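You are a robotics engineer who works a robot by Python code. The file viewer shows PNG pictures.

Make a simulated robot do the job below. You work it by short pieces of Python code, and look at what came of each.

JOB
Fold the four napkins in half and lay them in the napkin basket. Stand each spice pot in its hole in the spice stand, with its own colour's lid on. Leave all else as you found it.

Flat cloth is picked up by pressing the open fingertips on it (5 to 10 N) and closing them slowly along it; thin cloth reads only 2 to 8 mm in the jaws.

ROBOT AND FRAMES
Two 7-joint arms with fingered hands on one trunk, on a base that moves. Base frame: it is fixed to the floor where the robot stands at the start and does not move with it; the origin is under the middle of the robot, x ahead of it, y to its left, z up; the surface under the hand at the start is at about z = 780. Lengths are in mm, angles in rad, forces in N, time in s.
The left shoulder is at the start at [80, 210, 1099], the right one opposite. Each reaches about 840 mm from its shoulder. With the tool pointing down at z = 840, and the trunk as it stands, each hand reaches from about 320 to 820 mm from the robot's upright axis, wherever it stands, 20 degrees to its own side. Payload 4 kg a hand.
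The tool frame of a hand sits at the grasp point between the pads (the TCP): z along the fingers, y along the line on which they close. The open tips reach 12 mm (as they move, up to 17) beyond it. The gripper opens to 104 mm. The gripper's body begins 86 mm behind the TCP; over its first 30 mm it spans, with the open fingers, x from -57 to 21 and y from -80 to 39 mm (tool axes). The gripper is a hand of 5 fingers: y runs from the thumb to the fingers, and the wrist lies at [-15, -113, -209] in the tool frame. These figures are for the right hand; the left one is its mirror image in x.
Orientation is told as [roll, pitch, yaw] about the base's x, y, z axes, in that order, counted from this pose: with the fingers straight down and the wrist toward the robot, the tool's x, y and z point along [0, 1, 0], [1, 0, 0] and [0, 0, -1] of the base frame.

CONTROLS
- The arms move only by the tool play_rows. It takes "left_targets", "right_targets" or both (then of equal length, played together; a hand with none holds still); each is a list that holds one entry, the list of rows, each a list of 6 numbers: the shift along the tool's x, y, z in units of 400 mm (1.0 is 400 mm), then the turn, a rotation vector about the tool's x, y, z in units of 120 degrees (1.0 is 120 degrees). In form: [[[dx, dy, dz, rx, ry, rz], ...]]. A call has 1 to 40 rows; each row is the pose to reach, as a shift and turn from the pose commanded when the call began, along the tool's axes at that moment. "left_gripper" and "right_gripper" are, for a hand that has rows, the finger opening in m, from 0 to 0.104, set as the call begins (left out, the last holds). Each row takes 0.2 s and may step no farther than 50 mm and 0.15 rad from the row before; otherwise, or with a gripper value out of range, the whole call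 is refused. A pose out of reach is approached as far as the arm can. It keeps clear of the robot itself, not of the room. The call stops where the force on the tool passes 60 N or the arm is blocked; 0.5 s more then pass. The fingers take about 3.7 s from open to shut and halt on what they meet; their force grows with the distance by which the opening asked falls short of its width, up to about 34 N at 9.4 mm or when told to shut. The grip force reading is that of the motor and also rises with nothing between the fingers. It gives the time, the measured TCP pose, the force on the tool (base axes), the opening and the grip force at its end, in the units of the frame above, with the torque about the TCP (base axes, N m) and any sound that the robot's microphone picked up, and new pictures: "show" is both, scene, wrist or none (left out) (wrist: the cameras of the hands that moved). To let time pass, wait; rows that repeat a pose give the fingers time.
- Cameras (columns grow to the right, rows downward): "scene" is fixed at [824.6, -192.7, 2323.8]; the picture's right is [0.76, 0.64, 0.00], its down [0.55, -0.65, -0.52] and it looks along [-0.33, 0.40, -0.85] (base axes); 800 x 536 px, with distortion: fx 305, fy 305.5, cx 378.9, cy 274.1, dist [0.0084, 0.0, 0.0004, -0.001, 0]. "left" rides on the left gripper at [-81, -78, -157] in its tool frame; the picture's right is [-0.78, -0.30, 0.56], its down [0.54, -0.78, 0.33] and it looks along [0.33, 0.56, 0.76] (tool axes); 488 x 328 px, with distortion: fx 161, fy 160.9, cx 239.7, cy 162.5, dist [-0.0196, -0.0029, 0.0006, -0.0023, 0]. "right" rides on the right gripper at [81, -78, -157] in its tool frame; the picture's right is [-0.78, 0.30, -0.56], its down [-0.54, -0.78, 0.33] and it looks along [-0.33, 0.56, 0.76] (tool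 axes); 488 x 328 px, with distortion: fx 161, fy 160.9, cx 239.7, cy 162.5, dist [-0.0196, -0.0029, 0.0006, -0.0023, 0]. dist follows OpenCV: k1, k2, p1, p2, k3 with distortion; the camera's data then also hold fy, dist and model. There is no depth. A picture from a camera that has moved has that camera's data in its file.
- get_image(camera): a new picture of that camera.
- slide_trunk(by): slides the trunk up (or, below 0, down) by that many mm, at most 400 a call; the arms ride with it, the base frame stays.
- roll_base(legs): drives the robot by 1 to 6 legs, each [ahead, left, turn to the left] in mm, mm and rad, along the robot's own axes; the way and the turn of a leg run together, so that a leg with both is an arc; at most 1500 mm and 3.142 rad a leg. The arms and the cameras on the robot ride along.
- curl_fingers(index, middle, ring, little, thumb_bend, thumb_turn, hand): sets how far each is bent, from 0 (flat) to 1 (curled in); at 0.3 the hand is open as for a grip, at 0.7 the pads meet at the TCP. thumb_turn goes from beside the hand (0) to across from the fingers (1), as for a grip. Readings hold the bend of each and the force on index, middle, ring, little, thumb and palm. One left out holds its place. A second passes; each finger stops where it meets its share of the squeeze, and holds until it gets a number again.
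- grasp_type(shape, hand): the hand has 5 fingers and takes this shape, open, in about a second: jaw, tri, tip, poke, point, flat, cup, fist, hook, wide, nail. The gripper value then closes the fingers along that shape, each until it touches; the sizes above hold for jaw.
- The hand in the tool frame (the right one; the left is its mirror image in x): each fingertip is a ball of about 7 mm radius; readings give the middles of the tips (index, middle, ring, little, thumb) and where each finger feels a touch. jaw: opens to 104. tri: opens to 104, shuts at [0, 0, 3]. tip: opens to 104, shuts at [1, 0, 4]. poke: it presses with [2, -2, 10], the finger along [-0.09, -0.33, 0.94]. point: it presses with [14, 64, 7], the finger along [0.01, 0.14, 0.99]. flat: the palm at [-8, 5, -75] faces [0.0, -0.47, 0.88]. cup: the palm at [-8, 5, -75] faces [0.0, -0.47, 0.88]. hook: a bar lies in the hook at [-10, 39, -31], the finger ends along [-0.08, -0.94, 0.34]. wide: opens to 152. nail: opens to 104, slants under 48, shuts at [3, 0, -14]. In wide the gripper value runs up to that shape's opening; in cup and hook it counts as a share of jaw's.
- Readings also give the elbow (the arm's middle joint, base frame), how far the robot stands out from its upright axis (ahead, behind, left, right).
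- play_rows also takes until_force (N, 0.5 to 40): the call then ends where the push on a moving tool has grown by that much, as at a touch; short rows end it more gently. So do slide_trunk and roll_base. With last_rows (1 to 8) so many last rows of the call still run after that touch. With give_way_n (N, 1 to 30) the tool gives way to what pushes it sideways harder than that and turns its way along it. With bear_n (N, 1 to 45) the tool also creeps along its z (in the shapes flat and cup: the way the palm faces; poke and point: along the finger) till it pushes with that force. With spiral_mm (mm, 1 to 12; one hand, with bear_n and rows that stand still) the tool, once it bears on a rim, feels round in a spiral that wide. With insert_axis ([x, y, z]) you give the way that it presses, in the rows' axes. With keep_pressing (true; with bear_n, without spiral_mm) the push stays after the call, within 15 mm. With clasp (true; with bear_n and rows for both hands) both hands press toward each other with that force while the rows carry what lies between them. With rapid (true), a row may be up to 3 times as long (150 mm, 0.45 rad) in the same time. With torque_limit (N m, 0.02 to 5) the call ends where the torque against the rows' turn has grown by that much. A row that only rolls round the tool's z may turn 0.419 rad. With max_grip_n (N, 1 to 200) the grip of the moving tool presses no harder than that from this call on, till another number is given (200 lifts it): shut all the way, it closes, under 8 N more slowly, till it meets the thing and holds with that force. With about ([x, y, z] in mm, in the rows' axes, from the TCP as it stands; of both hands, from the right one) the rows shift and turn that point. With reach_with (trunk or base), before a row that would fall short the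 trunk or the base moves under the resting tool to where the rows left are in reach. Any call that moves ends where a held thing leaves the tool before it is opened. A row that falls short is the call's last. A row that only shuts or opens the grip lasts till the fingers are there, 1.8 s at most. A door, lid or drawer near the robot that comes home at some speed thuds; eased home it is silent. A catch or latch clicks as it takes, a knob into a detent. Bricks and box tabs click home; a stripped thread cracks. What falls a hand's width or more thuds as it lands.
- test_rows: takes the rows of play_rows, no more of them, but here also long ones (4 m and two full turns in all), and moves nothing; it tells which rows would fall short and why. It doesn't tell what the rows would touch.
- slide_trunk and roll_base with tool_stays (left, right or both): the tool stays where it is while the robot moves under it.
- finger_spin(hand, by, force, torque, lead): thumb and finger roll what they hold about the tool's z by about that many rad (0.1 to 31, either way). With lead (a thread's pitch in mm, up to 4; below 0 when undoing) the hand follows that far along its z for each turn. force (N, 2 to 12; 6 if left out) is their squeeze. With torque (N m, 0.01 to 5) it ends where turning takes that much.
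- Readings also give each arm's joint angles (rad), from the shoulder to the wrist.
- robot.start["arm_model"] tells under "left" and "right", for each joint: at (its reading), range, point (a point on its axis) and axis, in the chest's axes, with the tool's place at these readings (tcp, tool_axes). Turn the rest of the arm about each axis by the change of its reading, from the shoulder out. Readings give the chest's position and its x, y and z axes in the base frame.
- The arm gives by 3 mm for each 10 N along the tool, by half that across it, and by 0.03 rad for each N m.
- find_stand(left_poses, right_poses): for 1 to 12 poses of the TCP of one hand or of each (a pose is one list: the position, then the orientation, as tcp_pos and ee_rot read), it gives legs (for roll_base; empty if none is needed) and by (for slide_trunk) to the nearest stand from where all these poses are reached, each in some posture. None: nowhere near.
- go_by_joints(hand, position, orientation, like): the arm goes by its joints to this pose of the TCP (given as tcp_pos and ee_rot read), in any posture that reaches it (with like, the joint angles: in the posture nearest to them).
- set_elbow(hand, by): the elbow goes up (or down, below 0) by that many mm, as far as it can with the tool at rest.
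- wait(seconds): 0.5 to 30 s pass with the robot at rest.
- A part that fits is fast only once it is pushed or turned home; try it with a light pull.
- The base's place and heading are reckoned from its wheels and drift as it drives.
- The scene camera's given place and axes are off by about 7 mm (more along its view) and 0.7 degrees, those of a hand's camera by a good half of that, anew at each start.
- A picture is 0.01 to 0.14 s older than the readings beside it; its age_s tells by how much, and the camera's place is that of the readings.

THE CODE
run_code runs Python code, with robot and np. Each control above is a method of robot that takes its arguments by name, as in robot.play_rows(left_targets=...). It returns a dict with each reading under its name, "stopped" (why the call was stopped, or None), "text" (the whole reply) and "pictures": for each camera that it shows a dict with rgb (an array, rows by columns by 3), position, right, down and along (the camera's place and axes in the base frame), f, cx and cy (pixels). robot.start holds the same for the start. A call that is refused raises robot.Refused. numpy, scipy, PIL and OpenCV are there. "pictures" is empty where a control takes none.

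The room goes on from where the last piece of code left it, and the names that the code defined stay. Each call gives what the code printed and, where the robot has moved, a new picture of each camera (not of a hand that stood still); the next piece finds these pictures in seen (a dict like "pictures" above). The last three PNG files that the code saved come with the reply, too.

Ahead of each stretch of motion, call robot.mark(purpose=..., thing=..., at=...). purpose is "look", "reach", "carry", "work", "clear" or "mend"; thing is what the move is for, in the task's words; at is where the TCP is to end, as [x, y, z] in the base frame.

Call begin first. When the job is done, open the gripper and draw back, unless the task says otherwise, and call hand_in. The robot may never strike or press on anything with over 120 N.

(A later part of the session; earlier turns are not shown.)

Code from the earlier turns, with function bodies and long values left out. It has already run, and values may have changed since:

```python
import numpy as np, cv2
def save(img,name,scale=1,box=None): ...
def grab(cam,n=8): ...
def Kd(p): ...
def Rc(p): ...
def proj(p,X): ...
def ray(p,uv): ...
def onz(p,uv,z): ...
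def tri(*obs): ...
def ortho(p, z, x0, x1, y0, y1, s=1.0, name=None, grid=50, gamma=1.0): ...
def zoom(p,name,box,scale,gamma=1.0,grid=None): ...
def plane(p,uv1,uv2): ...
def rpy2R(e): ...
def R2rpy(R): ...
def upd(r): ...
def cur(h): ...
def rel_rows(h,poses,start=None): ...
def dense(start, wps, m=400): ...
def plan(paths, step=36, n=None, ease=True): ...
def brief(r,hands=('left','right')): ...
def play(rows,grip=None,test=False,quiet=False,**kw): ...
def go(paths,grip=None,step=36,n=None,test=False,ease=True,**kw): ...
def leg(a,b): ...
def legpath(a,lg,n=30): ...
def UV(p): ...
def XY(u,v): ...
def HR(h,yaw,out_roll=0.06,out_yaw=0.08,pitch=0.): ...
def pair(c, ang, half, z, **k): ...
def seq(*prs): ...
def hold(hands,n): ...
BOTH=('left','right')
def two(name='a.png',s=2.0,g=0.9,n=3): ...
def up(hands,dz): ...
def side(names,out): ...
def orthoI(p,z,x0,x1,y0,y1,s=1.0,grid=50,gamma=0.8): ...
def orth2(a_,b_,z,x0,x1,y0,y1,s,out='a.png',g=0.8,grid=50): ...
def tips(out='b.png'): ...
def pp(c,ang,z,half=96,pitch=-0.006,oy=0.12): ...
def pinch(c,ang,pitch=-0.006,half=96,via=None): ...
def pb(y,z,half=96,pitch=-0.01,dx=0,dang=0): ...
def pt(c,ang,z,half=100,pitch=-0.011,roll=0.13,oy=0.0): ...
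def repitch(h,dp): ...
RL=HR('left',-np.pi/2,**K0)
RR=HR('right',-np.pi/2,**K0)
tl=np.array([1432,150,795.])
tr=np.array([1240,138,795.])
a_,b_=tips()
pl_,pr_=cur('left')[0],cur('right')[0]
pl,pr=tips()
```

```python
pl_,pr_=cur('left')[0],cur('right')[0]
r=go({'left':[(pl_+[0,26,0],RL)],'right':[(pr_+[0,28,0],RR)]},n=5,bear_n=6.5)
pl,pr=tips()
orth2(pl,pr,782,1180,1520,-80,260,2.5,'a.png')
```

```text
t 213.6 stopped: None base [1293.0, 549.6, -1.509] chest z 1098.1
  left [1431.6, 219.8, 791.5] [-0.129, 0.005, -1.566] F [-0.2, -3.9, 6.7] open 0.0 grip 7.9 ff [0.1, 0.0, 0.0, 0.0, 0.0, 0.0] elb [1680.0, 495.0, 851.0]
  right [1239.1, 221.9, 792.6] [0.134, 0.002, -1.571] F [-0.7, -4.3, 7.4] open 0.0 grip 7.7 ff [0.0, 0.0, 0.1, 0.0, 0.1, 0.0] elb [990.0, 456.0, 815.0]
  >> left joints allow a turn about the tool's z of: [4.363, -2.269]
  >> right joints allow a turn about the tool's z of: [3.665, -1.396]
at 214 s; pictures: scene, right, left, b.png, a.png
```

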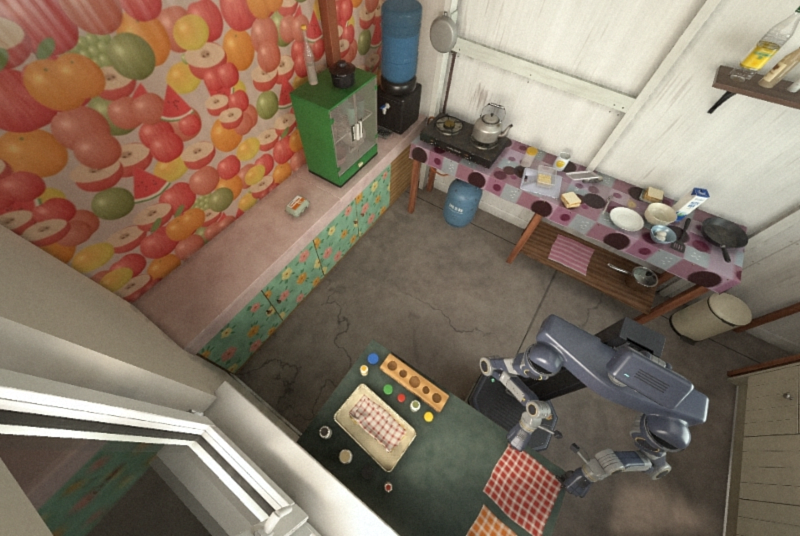

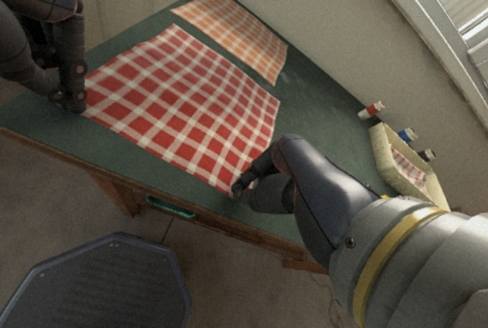

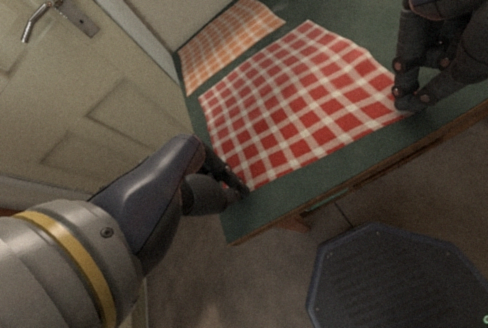

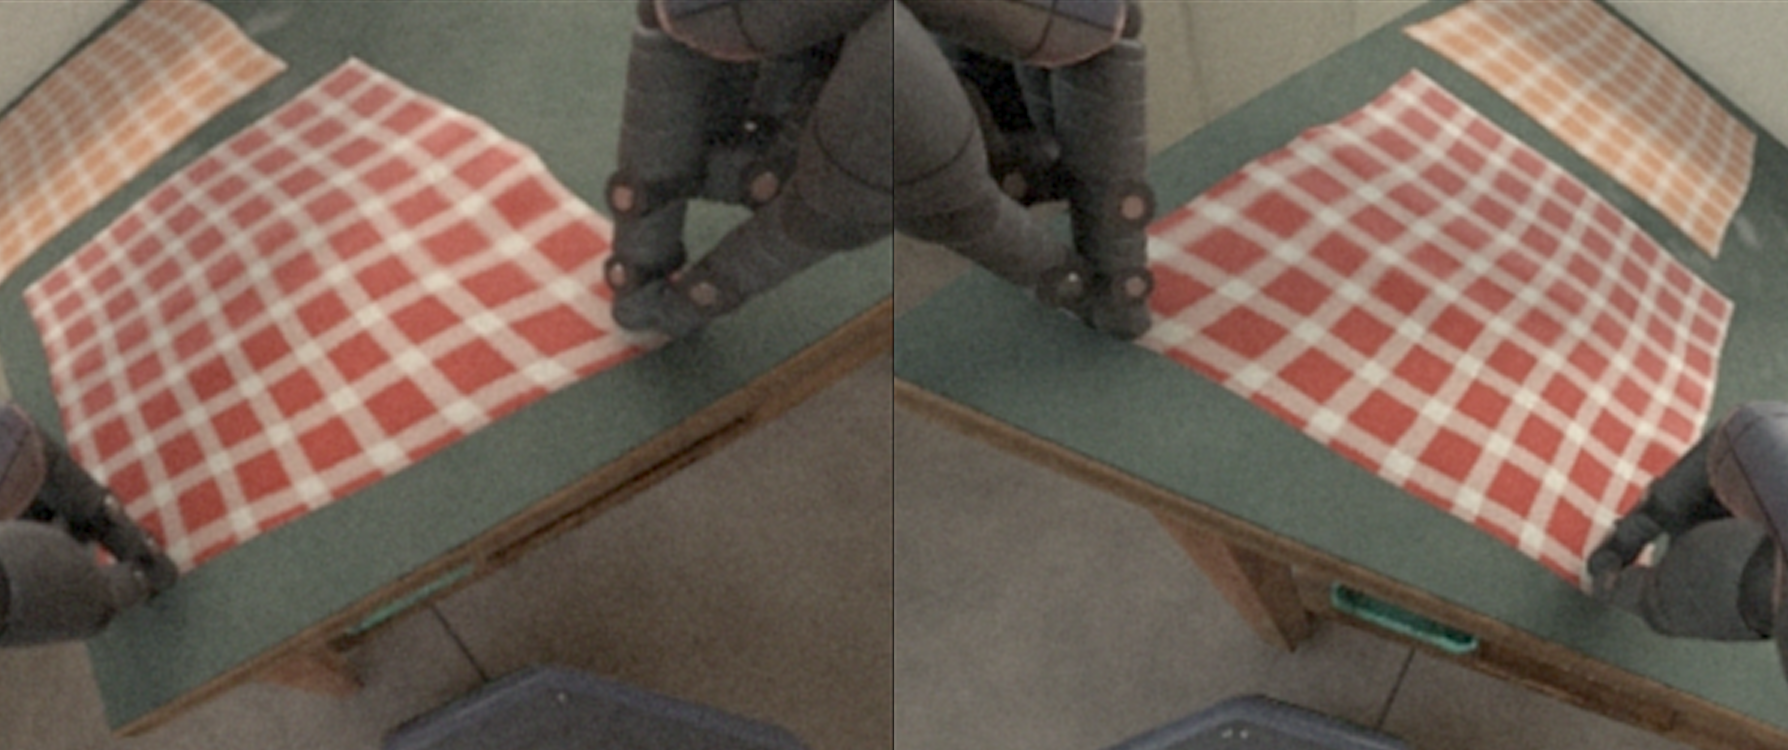

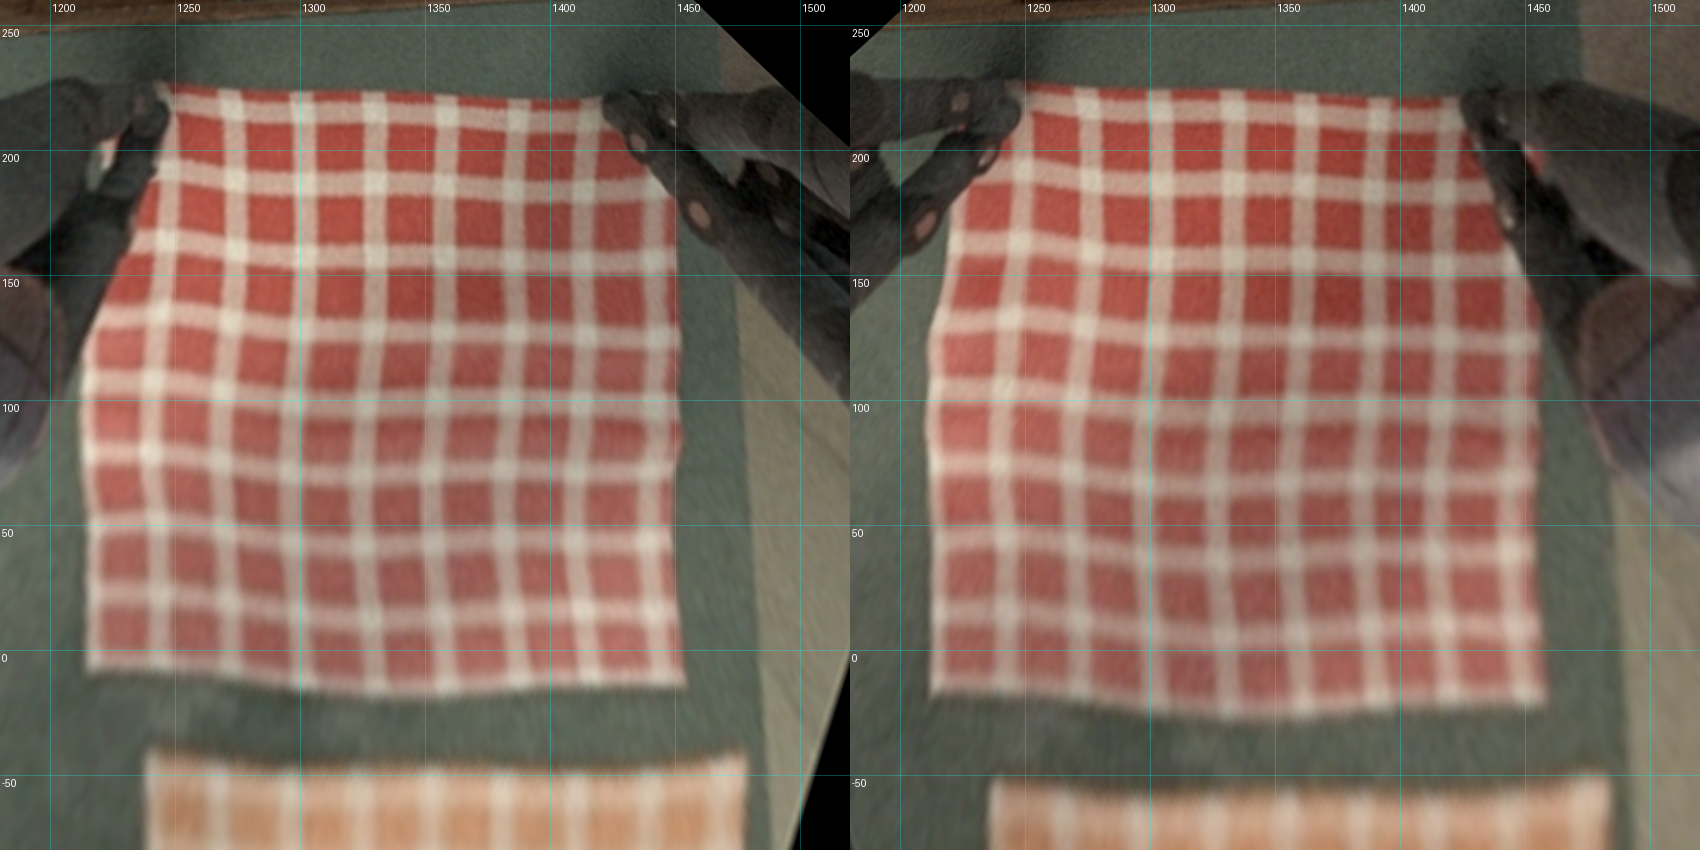

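```python
c=(1333,104); ang=-0.03
robot.mark(purpose='reach',thing='red napkin',at=[1333,104,793])
r=go({h:[(cur(h)[0]+[0,-2,14],cur(h)[1])] for h in BOTH},n=2,quiet=True)
r=go(seq(pt((1334,170),ang,822,half=98,pitch=0.004),pt((1333,110),ang,812,half=98,pitch=0.004),pt(c,ang,800,half=98,pitch=0.004)),grip={'left':57,'right':57},n=9)
for k in r:
    if 'tip' in k: print(k,r[k])
pl,pr=tips()
orth2(pl,pr,782,1180,1520,-80,260,2.5,'a.png')
```

```text
t 219.0 stopped: None base [1293.0, 549.6, -1.509] chest z 1098.5
  left [1430.5, 100.7, 799.7] [-0.129, 0.007, -1.599] F [0.0, 0.3, 1.3] open 58.1 grip 0.0 ff [0.0, 0.0, 0.1, 0.0, 0.0, 0.1] elb [1652.0, 397.0, 848.0]
  right [1234.5, 107.4, 799.2] [0.126, 0.01, -1.6] F [0.2, 0.7, -0.5] open 58.0 grip 0.1 ff [0.0, 0.0, 0.0, 0.0, 0.0, 0.0] elb [1172.0, 447.0, 809.0]
  >> left joints allow a turn about the tool's z of: [3.84, -0.873]
  >> right joints allow a turn about the tool's z of: [3.316, -1.396]
left_fingertips [[0.5, 35.4, 3.7], [9.9, -3.4, -47.5], [24.8, -7.7, -55.5], [37.5, -7.7, -61.4], [-0.1, -36.6, 2.8]]
right_fingertips [[-0.2, 35.2, 4.0], [-8.1, -4.1, -46.9], [-25.0, -7.1, -55.9], [-37.4, -9.1, -60.4], [-0.6, -37.2, 2.9]]
at 219 s; pictures: scene, right, left, b.png, a.png
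```

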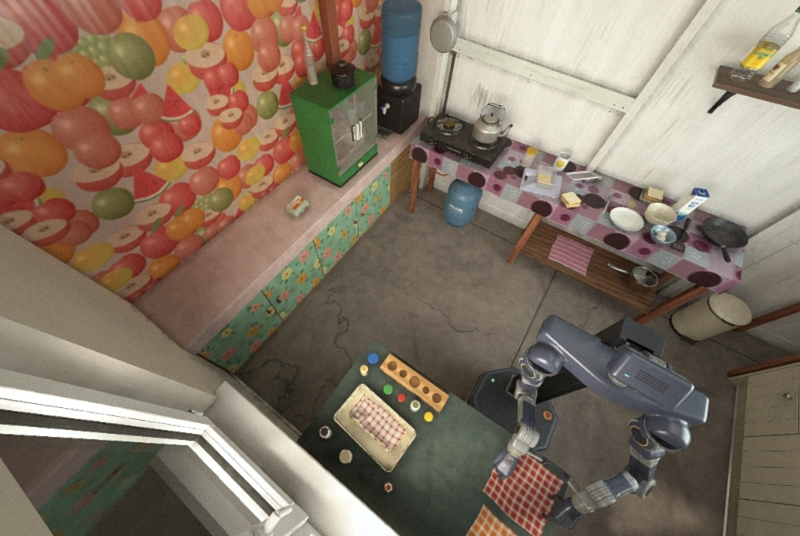

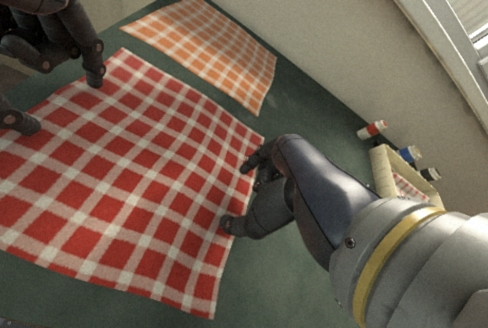

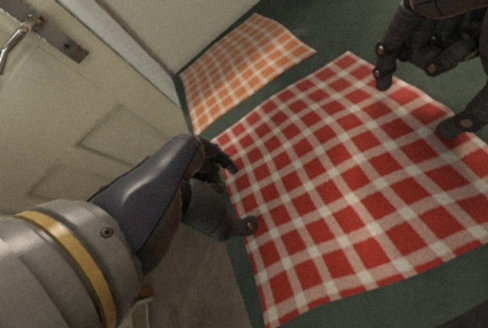

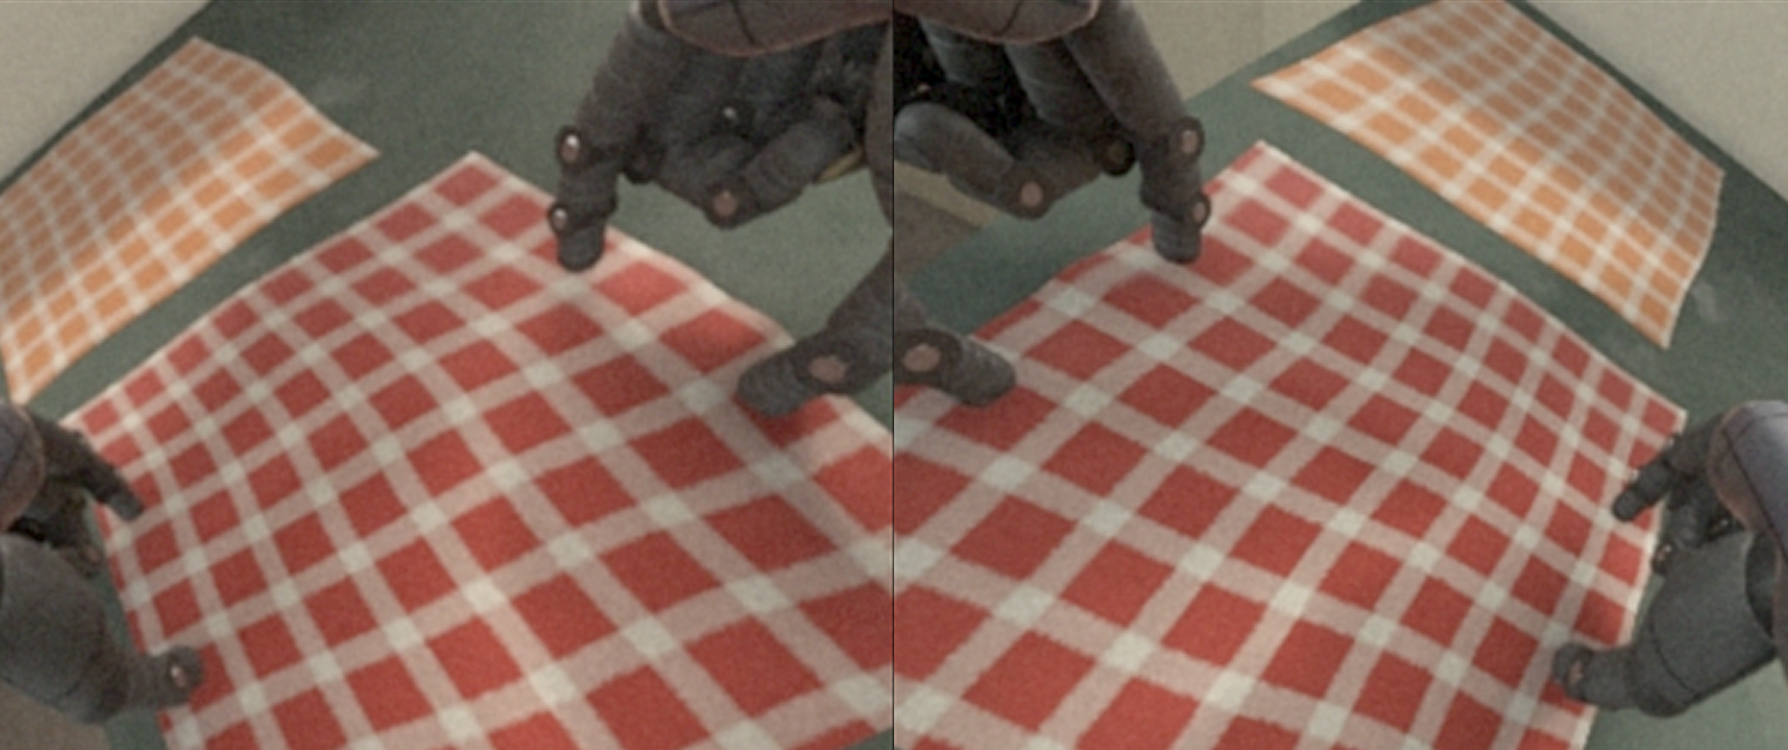

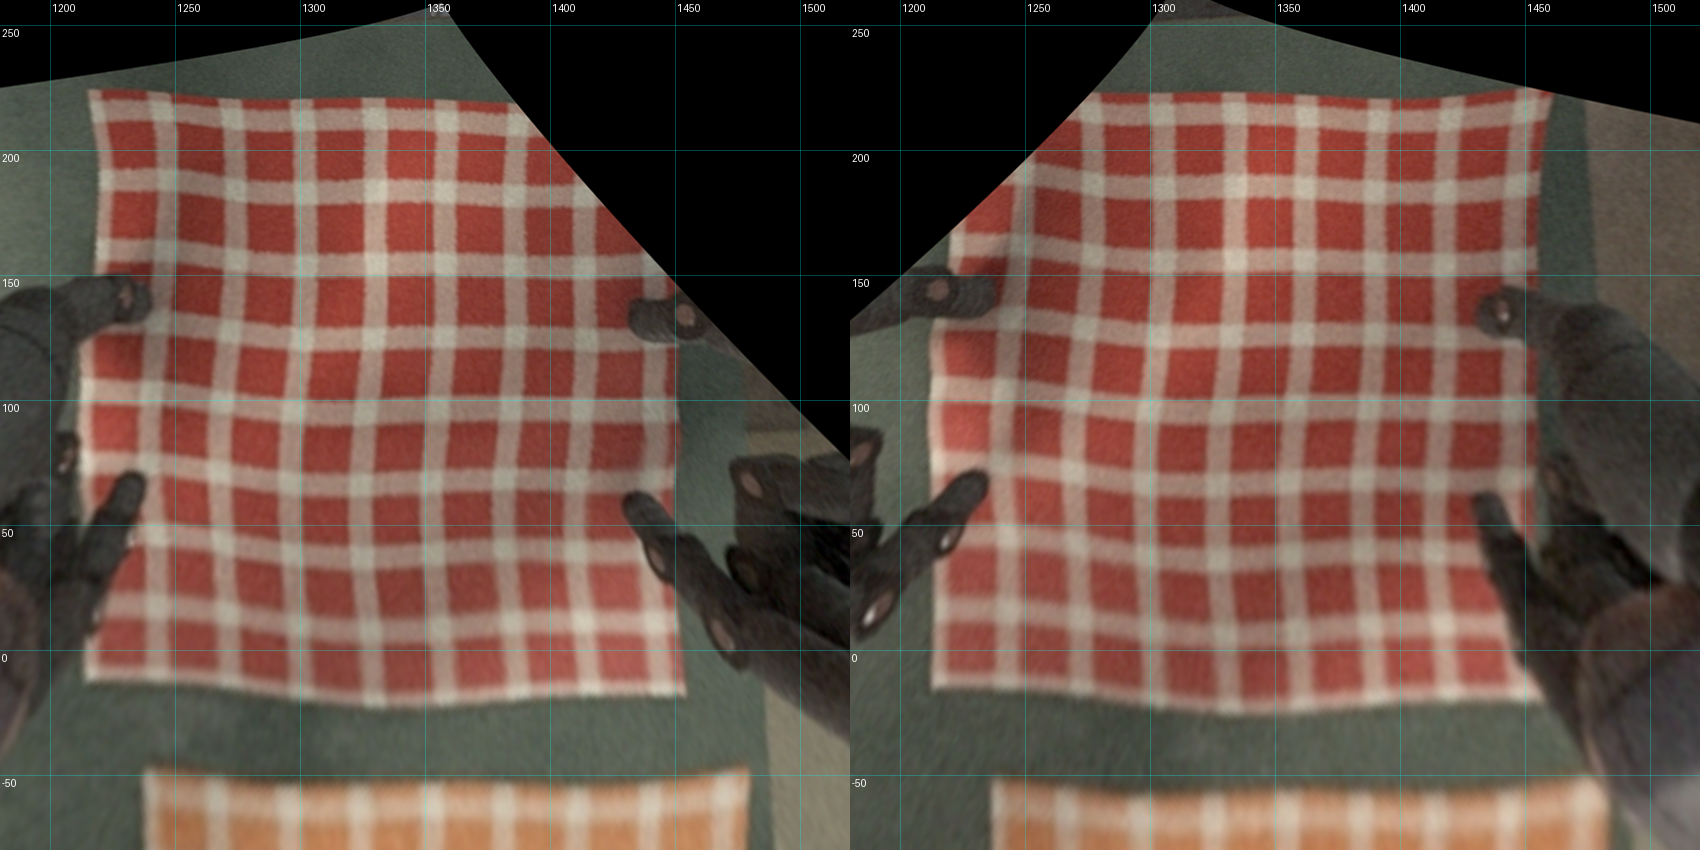

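```python
def ft(r):
    for h in BOTH:
        if h+'_fingertips' in r: print(h,'tips',r[h+'_fingertips'][0],r[h+'_fingertips'][4])
robot.mark(purpose='work',thing='red napkin',at=[1333,103,792])
r=go(seq(pt((1333,103.5),ang,793.5,half=98,pitch=0.002)),n=2,quiet=True)
r=play(hold(BOTH,6),bear_n=8); ft(r)
r=play(hold(BOTH,14),grip={'left':0,'right':0},max_grip_n=7.5); ft(r)
pl,pr=tips()
orth2(pl,pr,782,1180,1520,-80,260,2.5,'a.png')
```

```text
t 221.5 stopped: None base [1293.0, 549.6, -1.509] chest z 1098.5
  left [1430.8, 100.9, 792.5] [-0.129, 0.003, -1.607] F [0.7, -0.3, 6.6] open 56.8 grip 6.9 ff [0.0, 0.1, 0.1, 0.0, 0.0, 0.0] elb [1650.0, 404.0, 844.0]
  right [1235.5, 106.2, 792.8] [0.131, 0.0, -1.599] F [-2.9, 1.4, 6.6] open 58.4 grip 5.2 ff [0.0, 0.0, 0.0, 0.0, 0.0, 0.0] elb [1163.0, 451.0, 807.0]
  >> left_mean force: [0.64, -0.61, 7.38]
  >> right_mean force: [-2.67, 1.22, 7.23]
  >> left joints allow a turn about the tool's z of: [3.84, -0.873]
  >> right joints allow a turn about the tool's z of: [3.316, -1.396]
left tips [0.5, 33.3, 3.2] [-0.1, -36.6, 2.8]
right tips [-0.2, 35.2, 4.0] [-0.2, -35.3, 2.4]
t 225.0 stopped: None base [1293.0, 549.6, -1.509] chest z 1098.6
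  left [1430.0, 100.7, 791.9] [-0.131, -0.004, -1.606] F [-0.4, -0.8, 5.6] open 9.0 grip 7.1 ff [0.1, 0.0, 0.0, 0.0, 0.0, 0.0] elb [1649.0, 406.0, 843.0]
  right [1235.9, 106.3, 791.8] [0.131, -0.005, -1.599] F [-1.6, 2.1, 3.3] open 7.7 grip 7.3 ff [0.1, 0.0, 0.0, 0.0, 0.0, 0.0] elb [1160.0, 453.0, 806.0]
  >> left_mean force: [0.05, 0.98, 5.01]
  >> right_mean force: [-1.54, 2.7, 3.31]
  >> left joints allow a turn about the tool's z of: [3.84, -0.873]
  >> right joints allow a turn about the tool's z of: [3.316, -1.396]
left tips [-2.1, 7.0, 3.5] [-1.3, -7.9, 2.2]
right tips [2.0, 6.4, 3.4] [0.9, -8.9, 1.6]
at 225 s; pictures: scene, right, left, b.png, a.png
```

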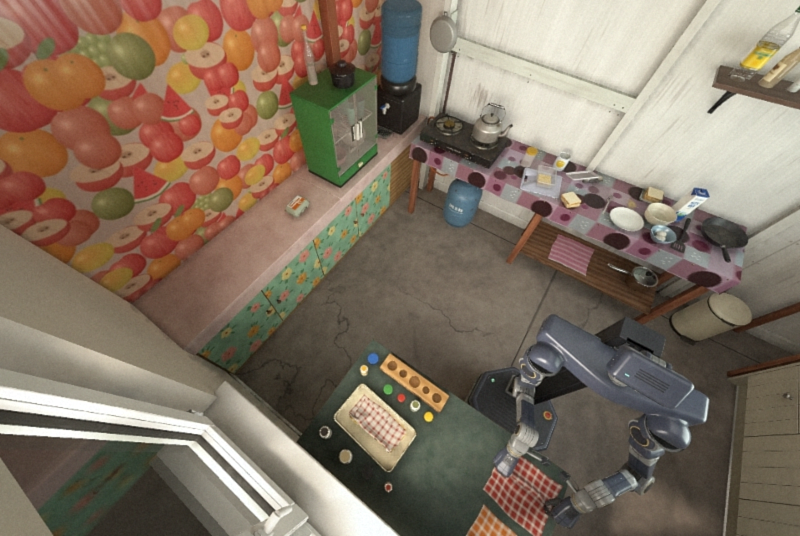

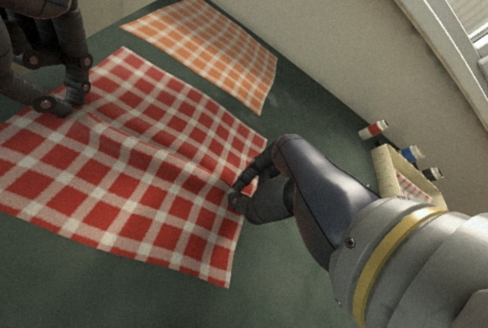

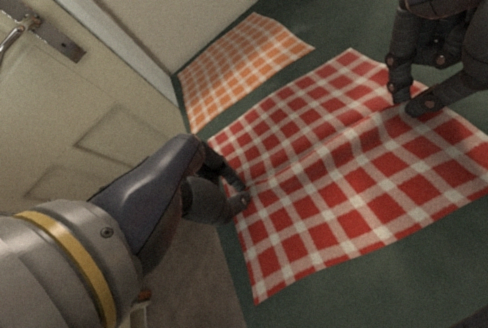

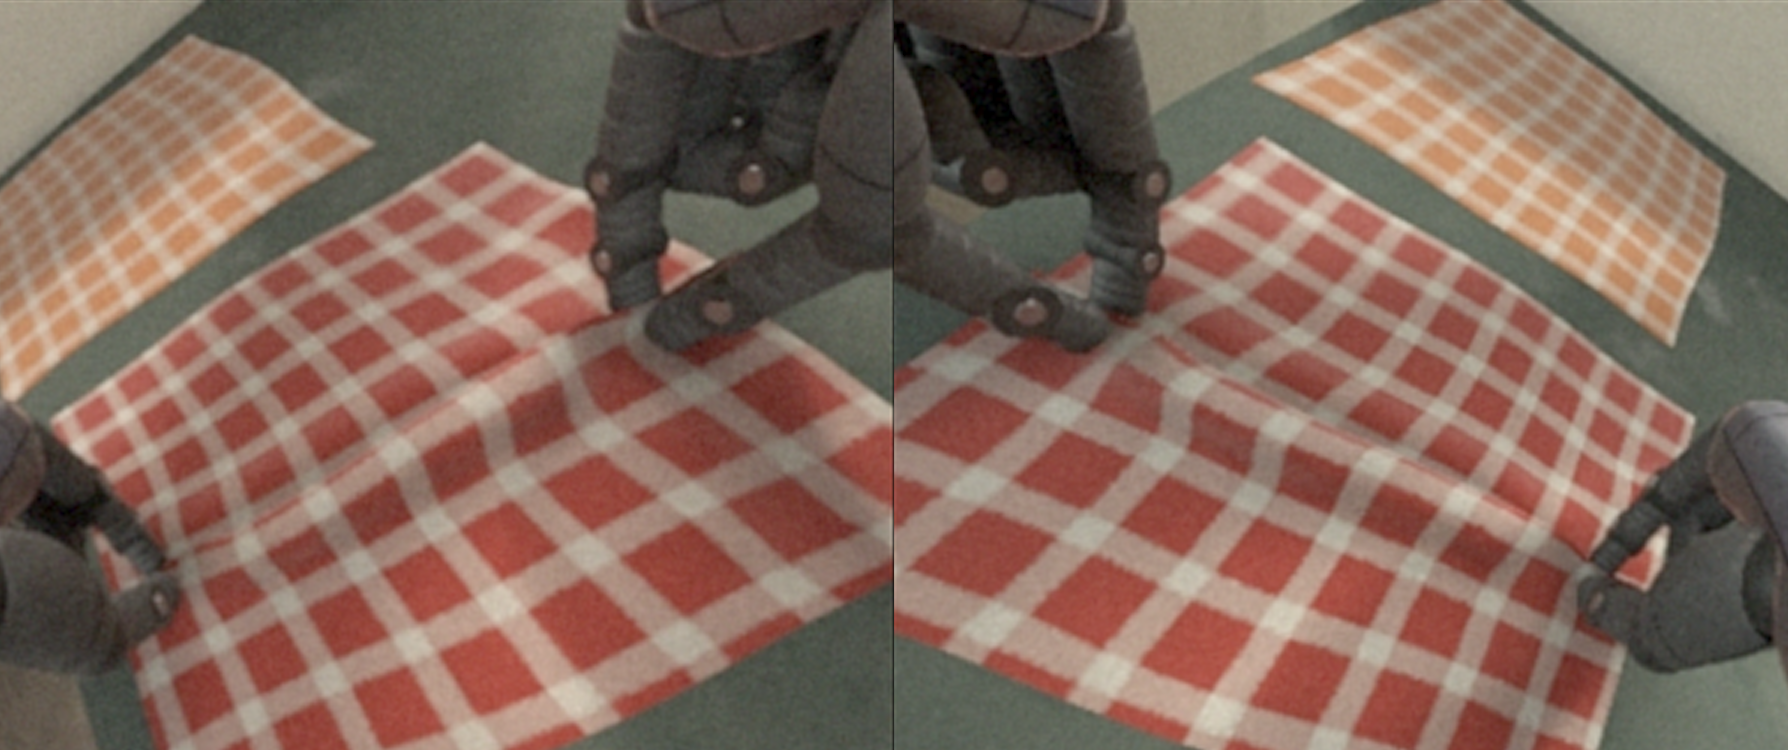

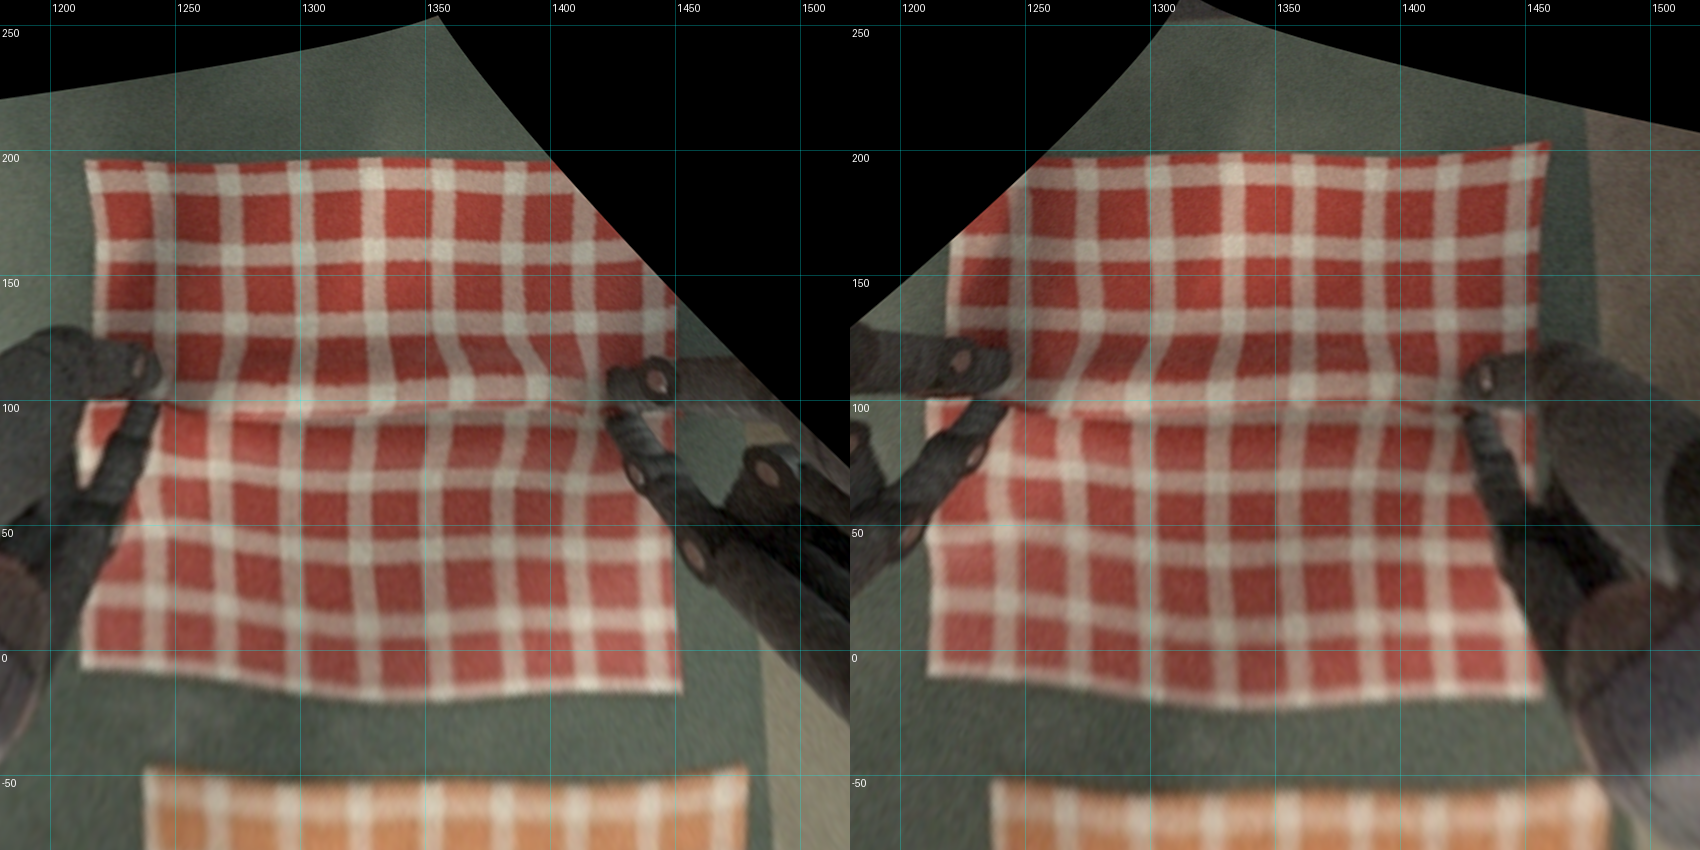

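```python
r=go(up(BOTH,1.5),n=3,grip={'left':0,'right':0},max_grip_n=12); ft(r)
r=go(up(BOTH,16),n=3,quiet=False)
pl,pr=tips()
orth2(pl,pr,782,1180,1520,-80,260,2.5,'a.png')
```

```text
t 226.0 stopped: None base [1293.0, 549.6, -1.509] chest z 1098.5
  left [1430.0, 101.1, 791.9] [-0.131, -0.002, -1.606] F [-0.5, -0.9, 2.9] open 6.4 grip 12.3 ff [0.1, 0.0, 0.0, 0.0, 0.0, 0.0] elb [1649.0, 405.0, 843.0]
  right [1235.8, 106.6, 791.8] [0.131, -0.005, -1.601] F [-1.7, 1.9, 0.9] open 7.1 grip 12.0 ff [0.0, 0.0, 0.1, 0.0, 0.0, 0.0] elb [1160.0, 453.0, 806.0]
  >> left joints allow a turn about the tool's z of: [3.84, -0.873]
  >> right joints allow a turn about the tool's z of: [3.316, -1.396]
left tips [-2.1, 5.4, 3.0] [-2.6, -8.2, 1.8]
right tips [2.0, 6.4, 3.4] [1.5, -7.6, 1.4]
t 227.0 stopped: None base [1293.0, 549.6, -1.509] chest z 1098.5
  left [1429.8, 100.7, 807.4] [-0.129, 0.0, -1.606] F [-1.0, 0.1, -0.9] open 6.4 grip 11.8 ff [0.1, 0.1, 0.0, 0.1, 0.0, 0.0] elb [1652.0, 393.0, 849.0]
  right [1235.8, 106.1, 808.0] [0.131, -0.005, -1.599] F [-1.4, 0.8, -0.2] open 7.0 grip 11.8 ff [0.1, 0.0, 0.0, 0.1, 0.0, 0.0] elb [1177.0, 445.0, 811.0]
  >> left joints allow a turn about the tool's z of: [3.84, -0.698]
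  >> right joints allow a turn about the tool's z of: [3.316, -4.189]
at 227 s; pictures: scene, right, left, b.png, a.png
```

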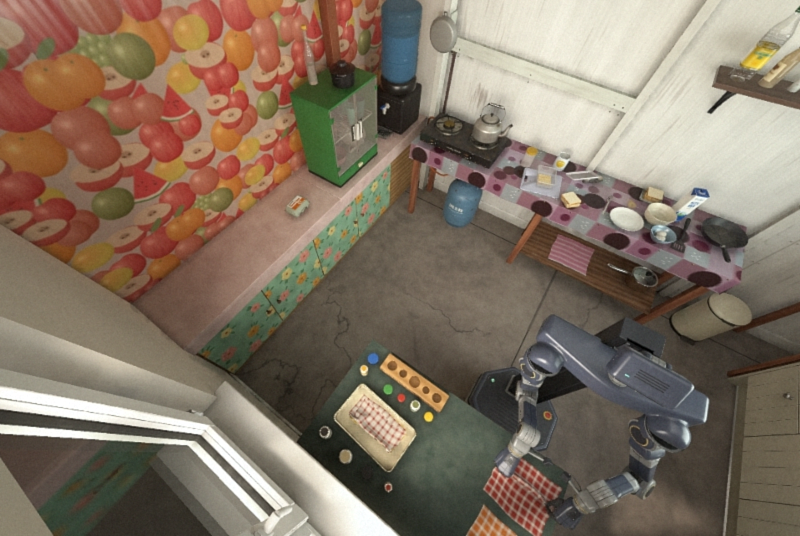

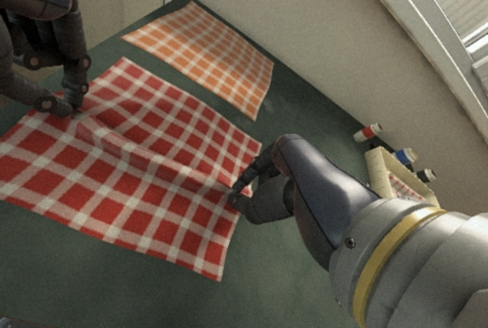

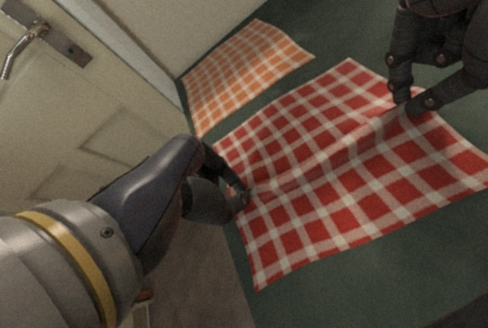

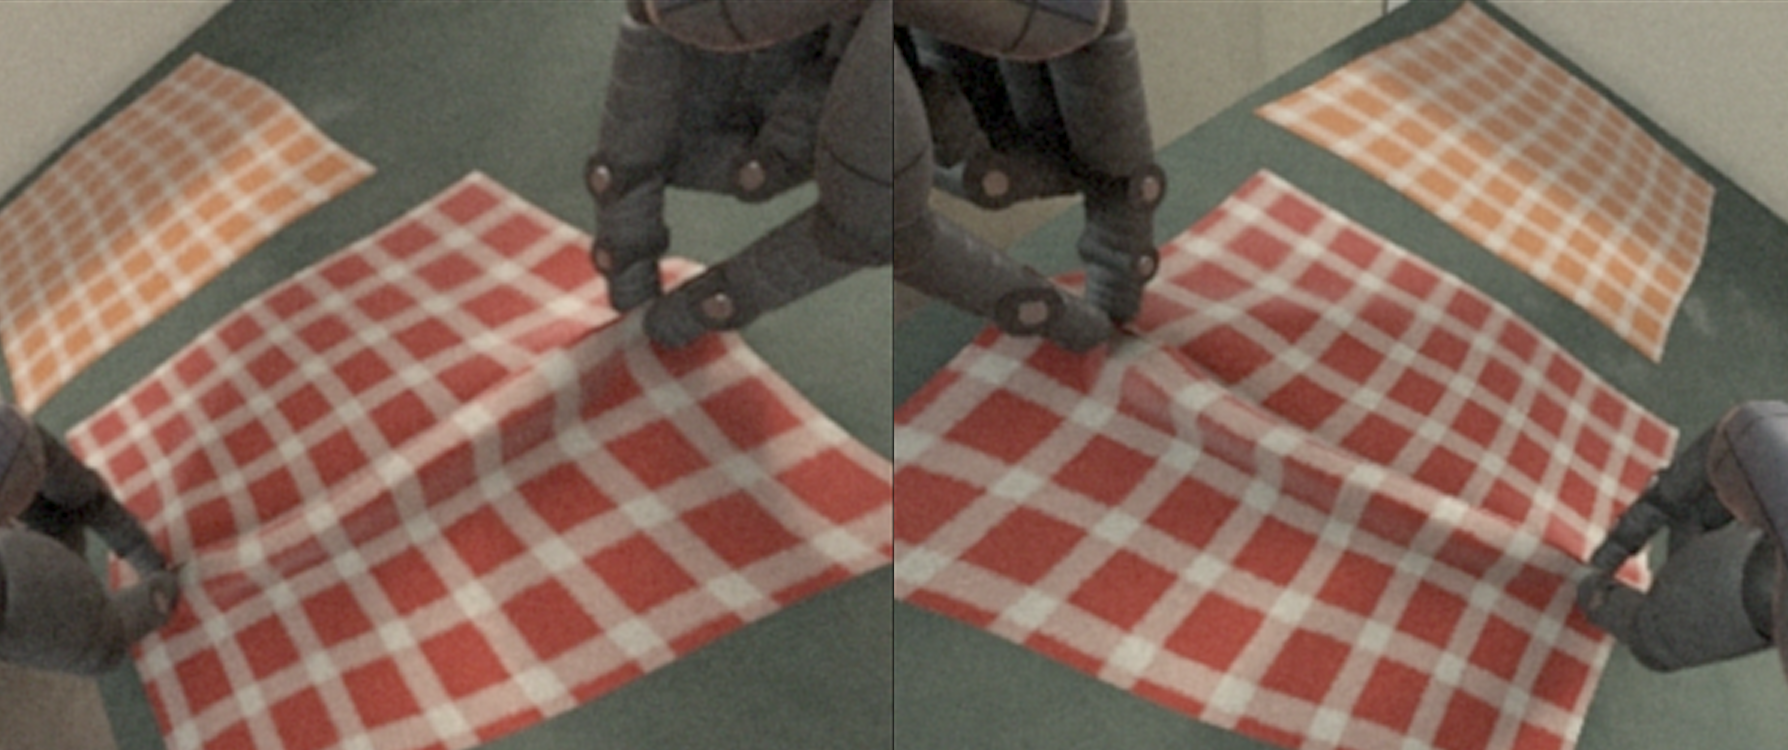

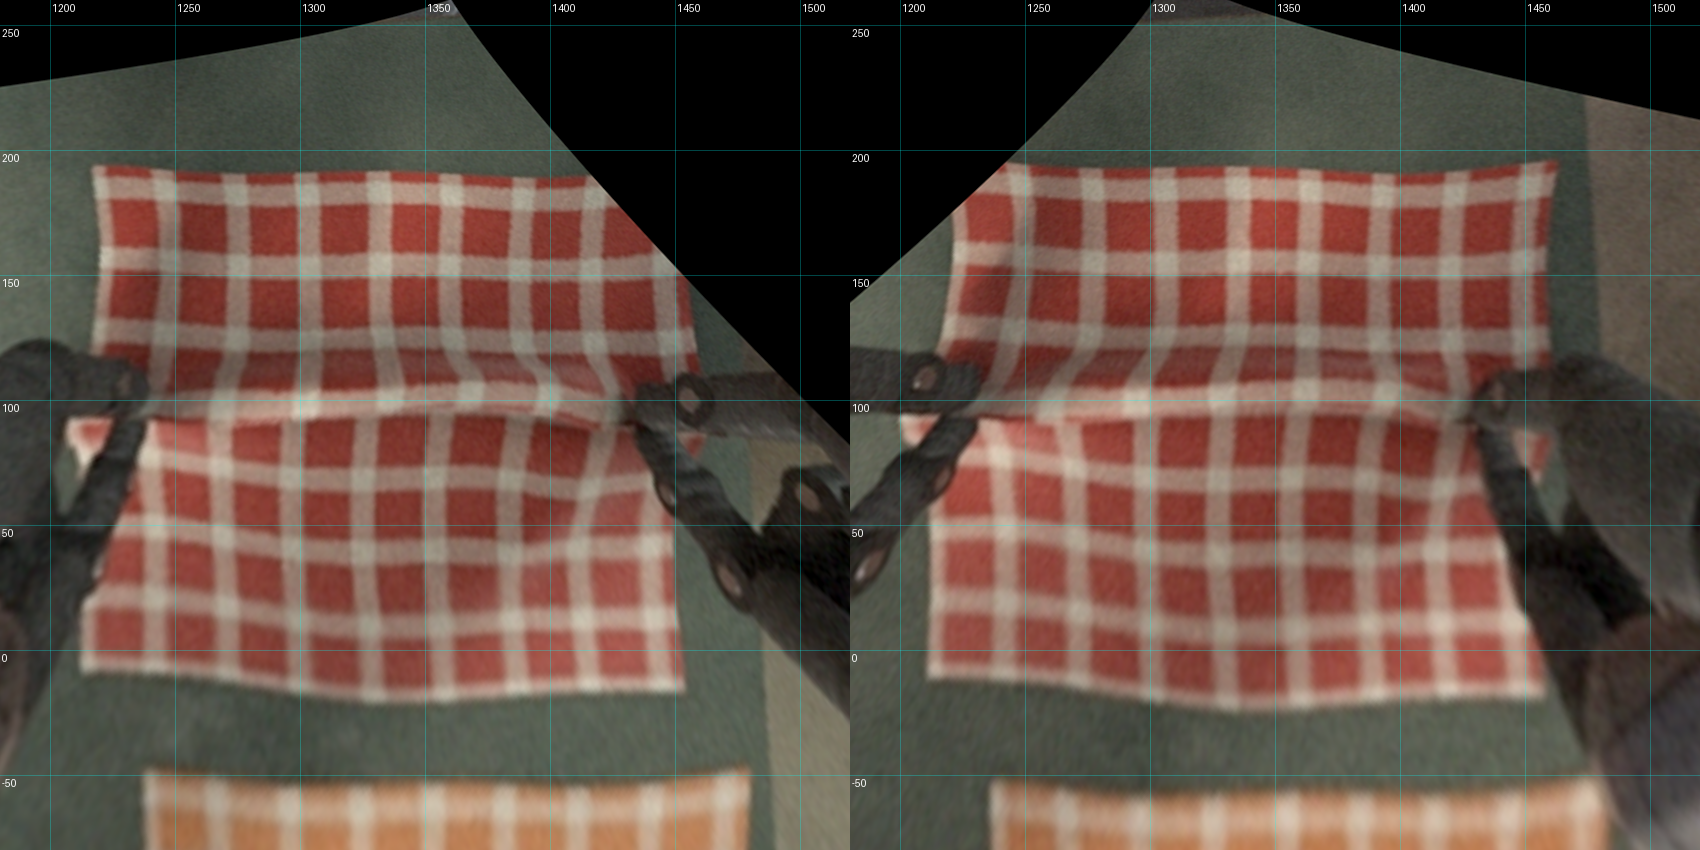

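```python
robot.mark(purpose='carry',thing='red napkin',at=[711,-155,822])
def ptt(c,ang,z,pitch=-0.003): return pair(c,ang,96.8,z,out_roll=0.13,out_yaw=0.0,pitch=pitch)
r=go(seq(ptt((1333,101),-0.03,850),ptt((1334,90),-0.028,920),ptt((1338,55),-0.025,968),ptt((1341,15),-0.022,978)),grip={'left':0,'right':0},max_grip_n=15,step=24)
pl,pr=tips()
```

```text
t 230.5 stopped: None base [1293.0, 549.6, -1.509] chest z 1098.8
  left [1438.5, 12.9, 978.2] [-0.134, -0.01, -1.593] F [1.3, 1.8, 0.4] open 5.6 grip 14.8 ff [0.0, 0.0, 0.0, 0.0, 0.1, 0.0] elb [1660.0, 253.0, 974.0]
  right [1243.8, 17.3, 977.0] [0.131, -0.002, -1.597] F [-0.4, 1.6, -1.0] open 3.6 grip 15.0 ff [0.0, 0.1, 0.0, 0.1, 0.1, 0.0] elb [1319.0, 310.0, 967.0]
  >> left joints allow a turn about the tool's z of: [2.269, -1.92]
  >> right joints allow a turn about the tool's z of: [1.92, -1.745]
at 231 s; pictures: scene, right, left, b.png
```

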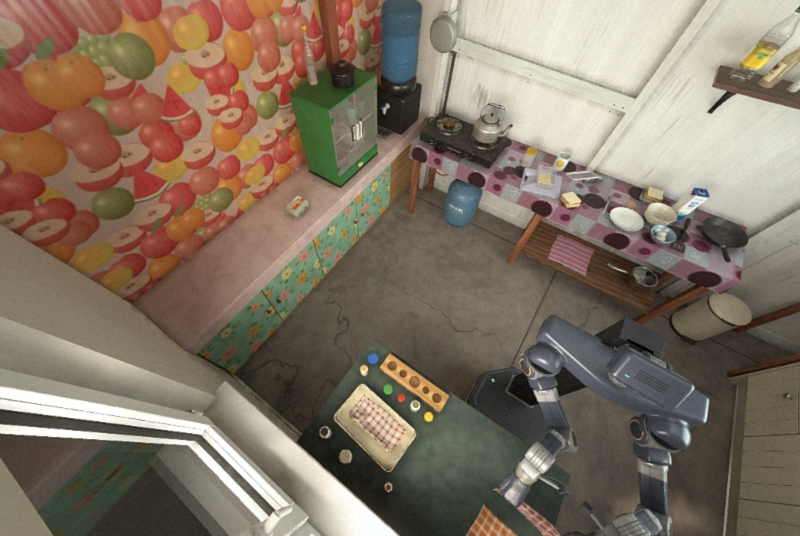

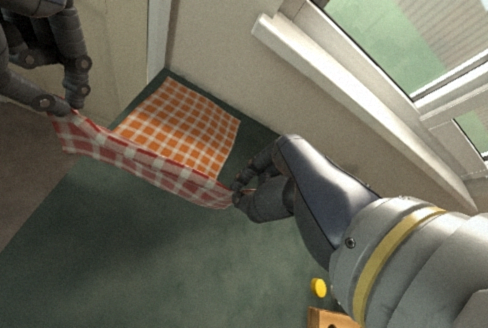

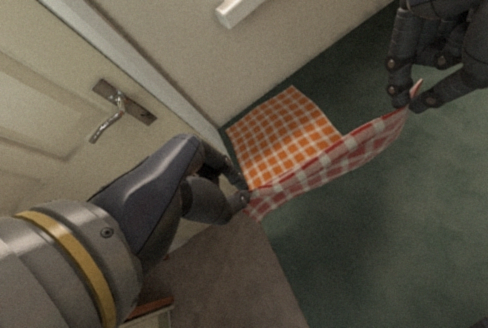

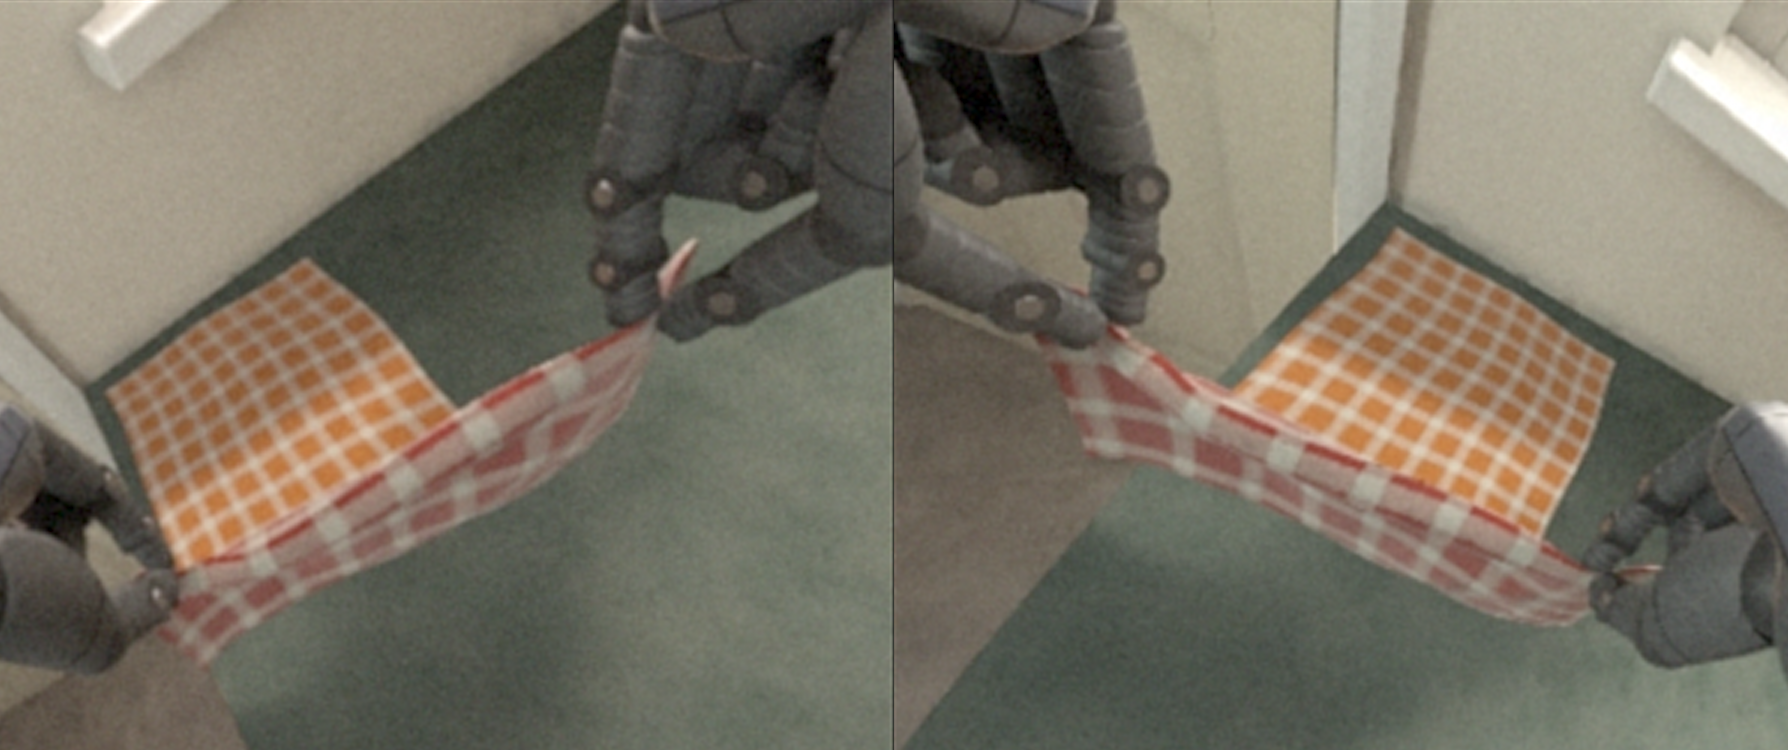

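```python
OL,OR=pl,pr
r=upd(robot.roll_base(legs=[[0,-634,0]])); brief(r,BOTH)
pl,pr=tips()
orth2(pl,pr,800,520,920,-260,80,2.1,'a.png')
```

```text
t 235.1 stopped: None base [666.4, 505.3, -1.512] chest z 1098.8
  left [811.1, -28.1, 977.7] [-0.133, -0.005, -1.595] F [0.3, 1.6, -0.9] open 5.6 grip 14.6 ff [0.0, 0.1, 0.1, 0.0, 0.0, 0.0] elb [1032.0, 211.0, 975.0]
  right [616.2, -23.5, 977.7] [0.131, -0.002, -1.6] F [-1.5, 0.8, -0.2] open 3.6 grip 14.8 ff [0.1, 0.1, 0.0, 0.0, 0.0, 0.1] elb [691.0, 268.0, 968.0]
at 236 s; pictures: scene, right, left, b.png, a.png
```

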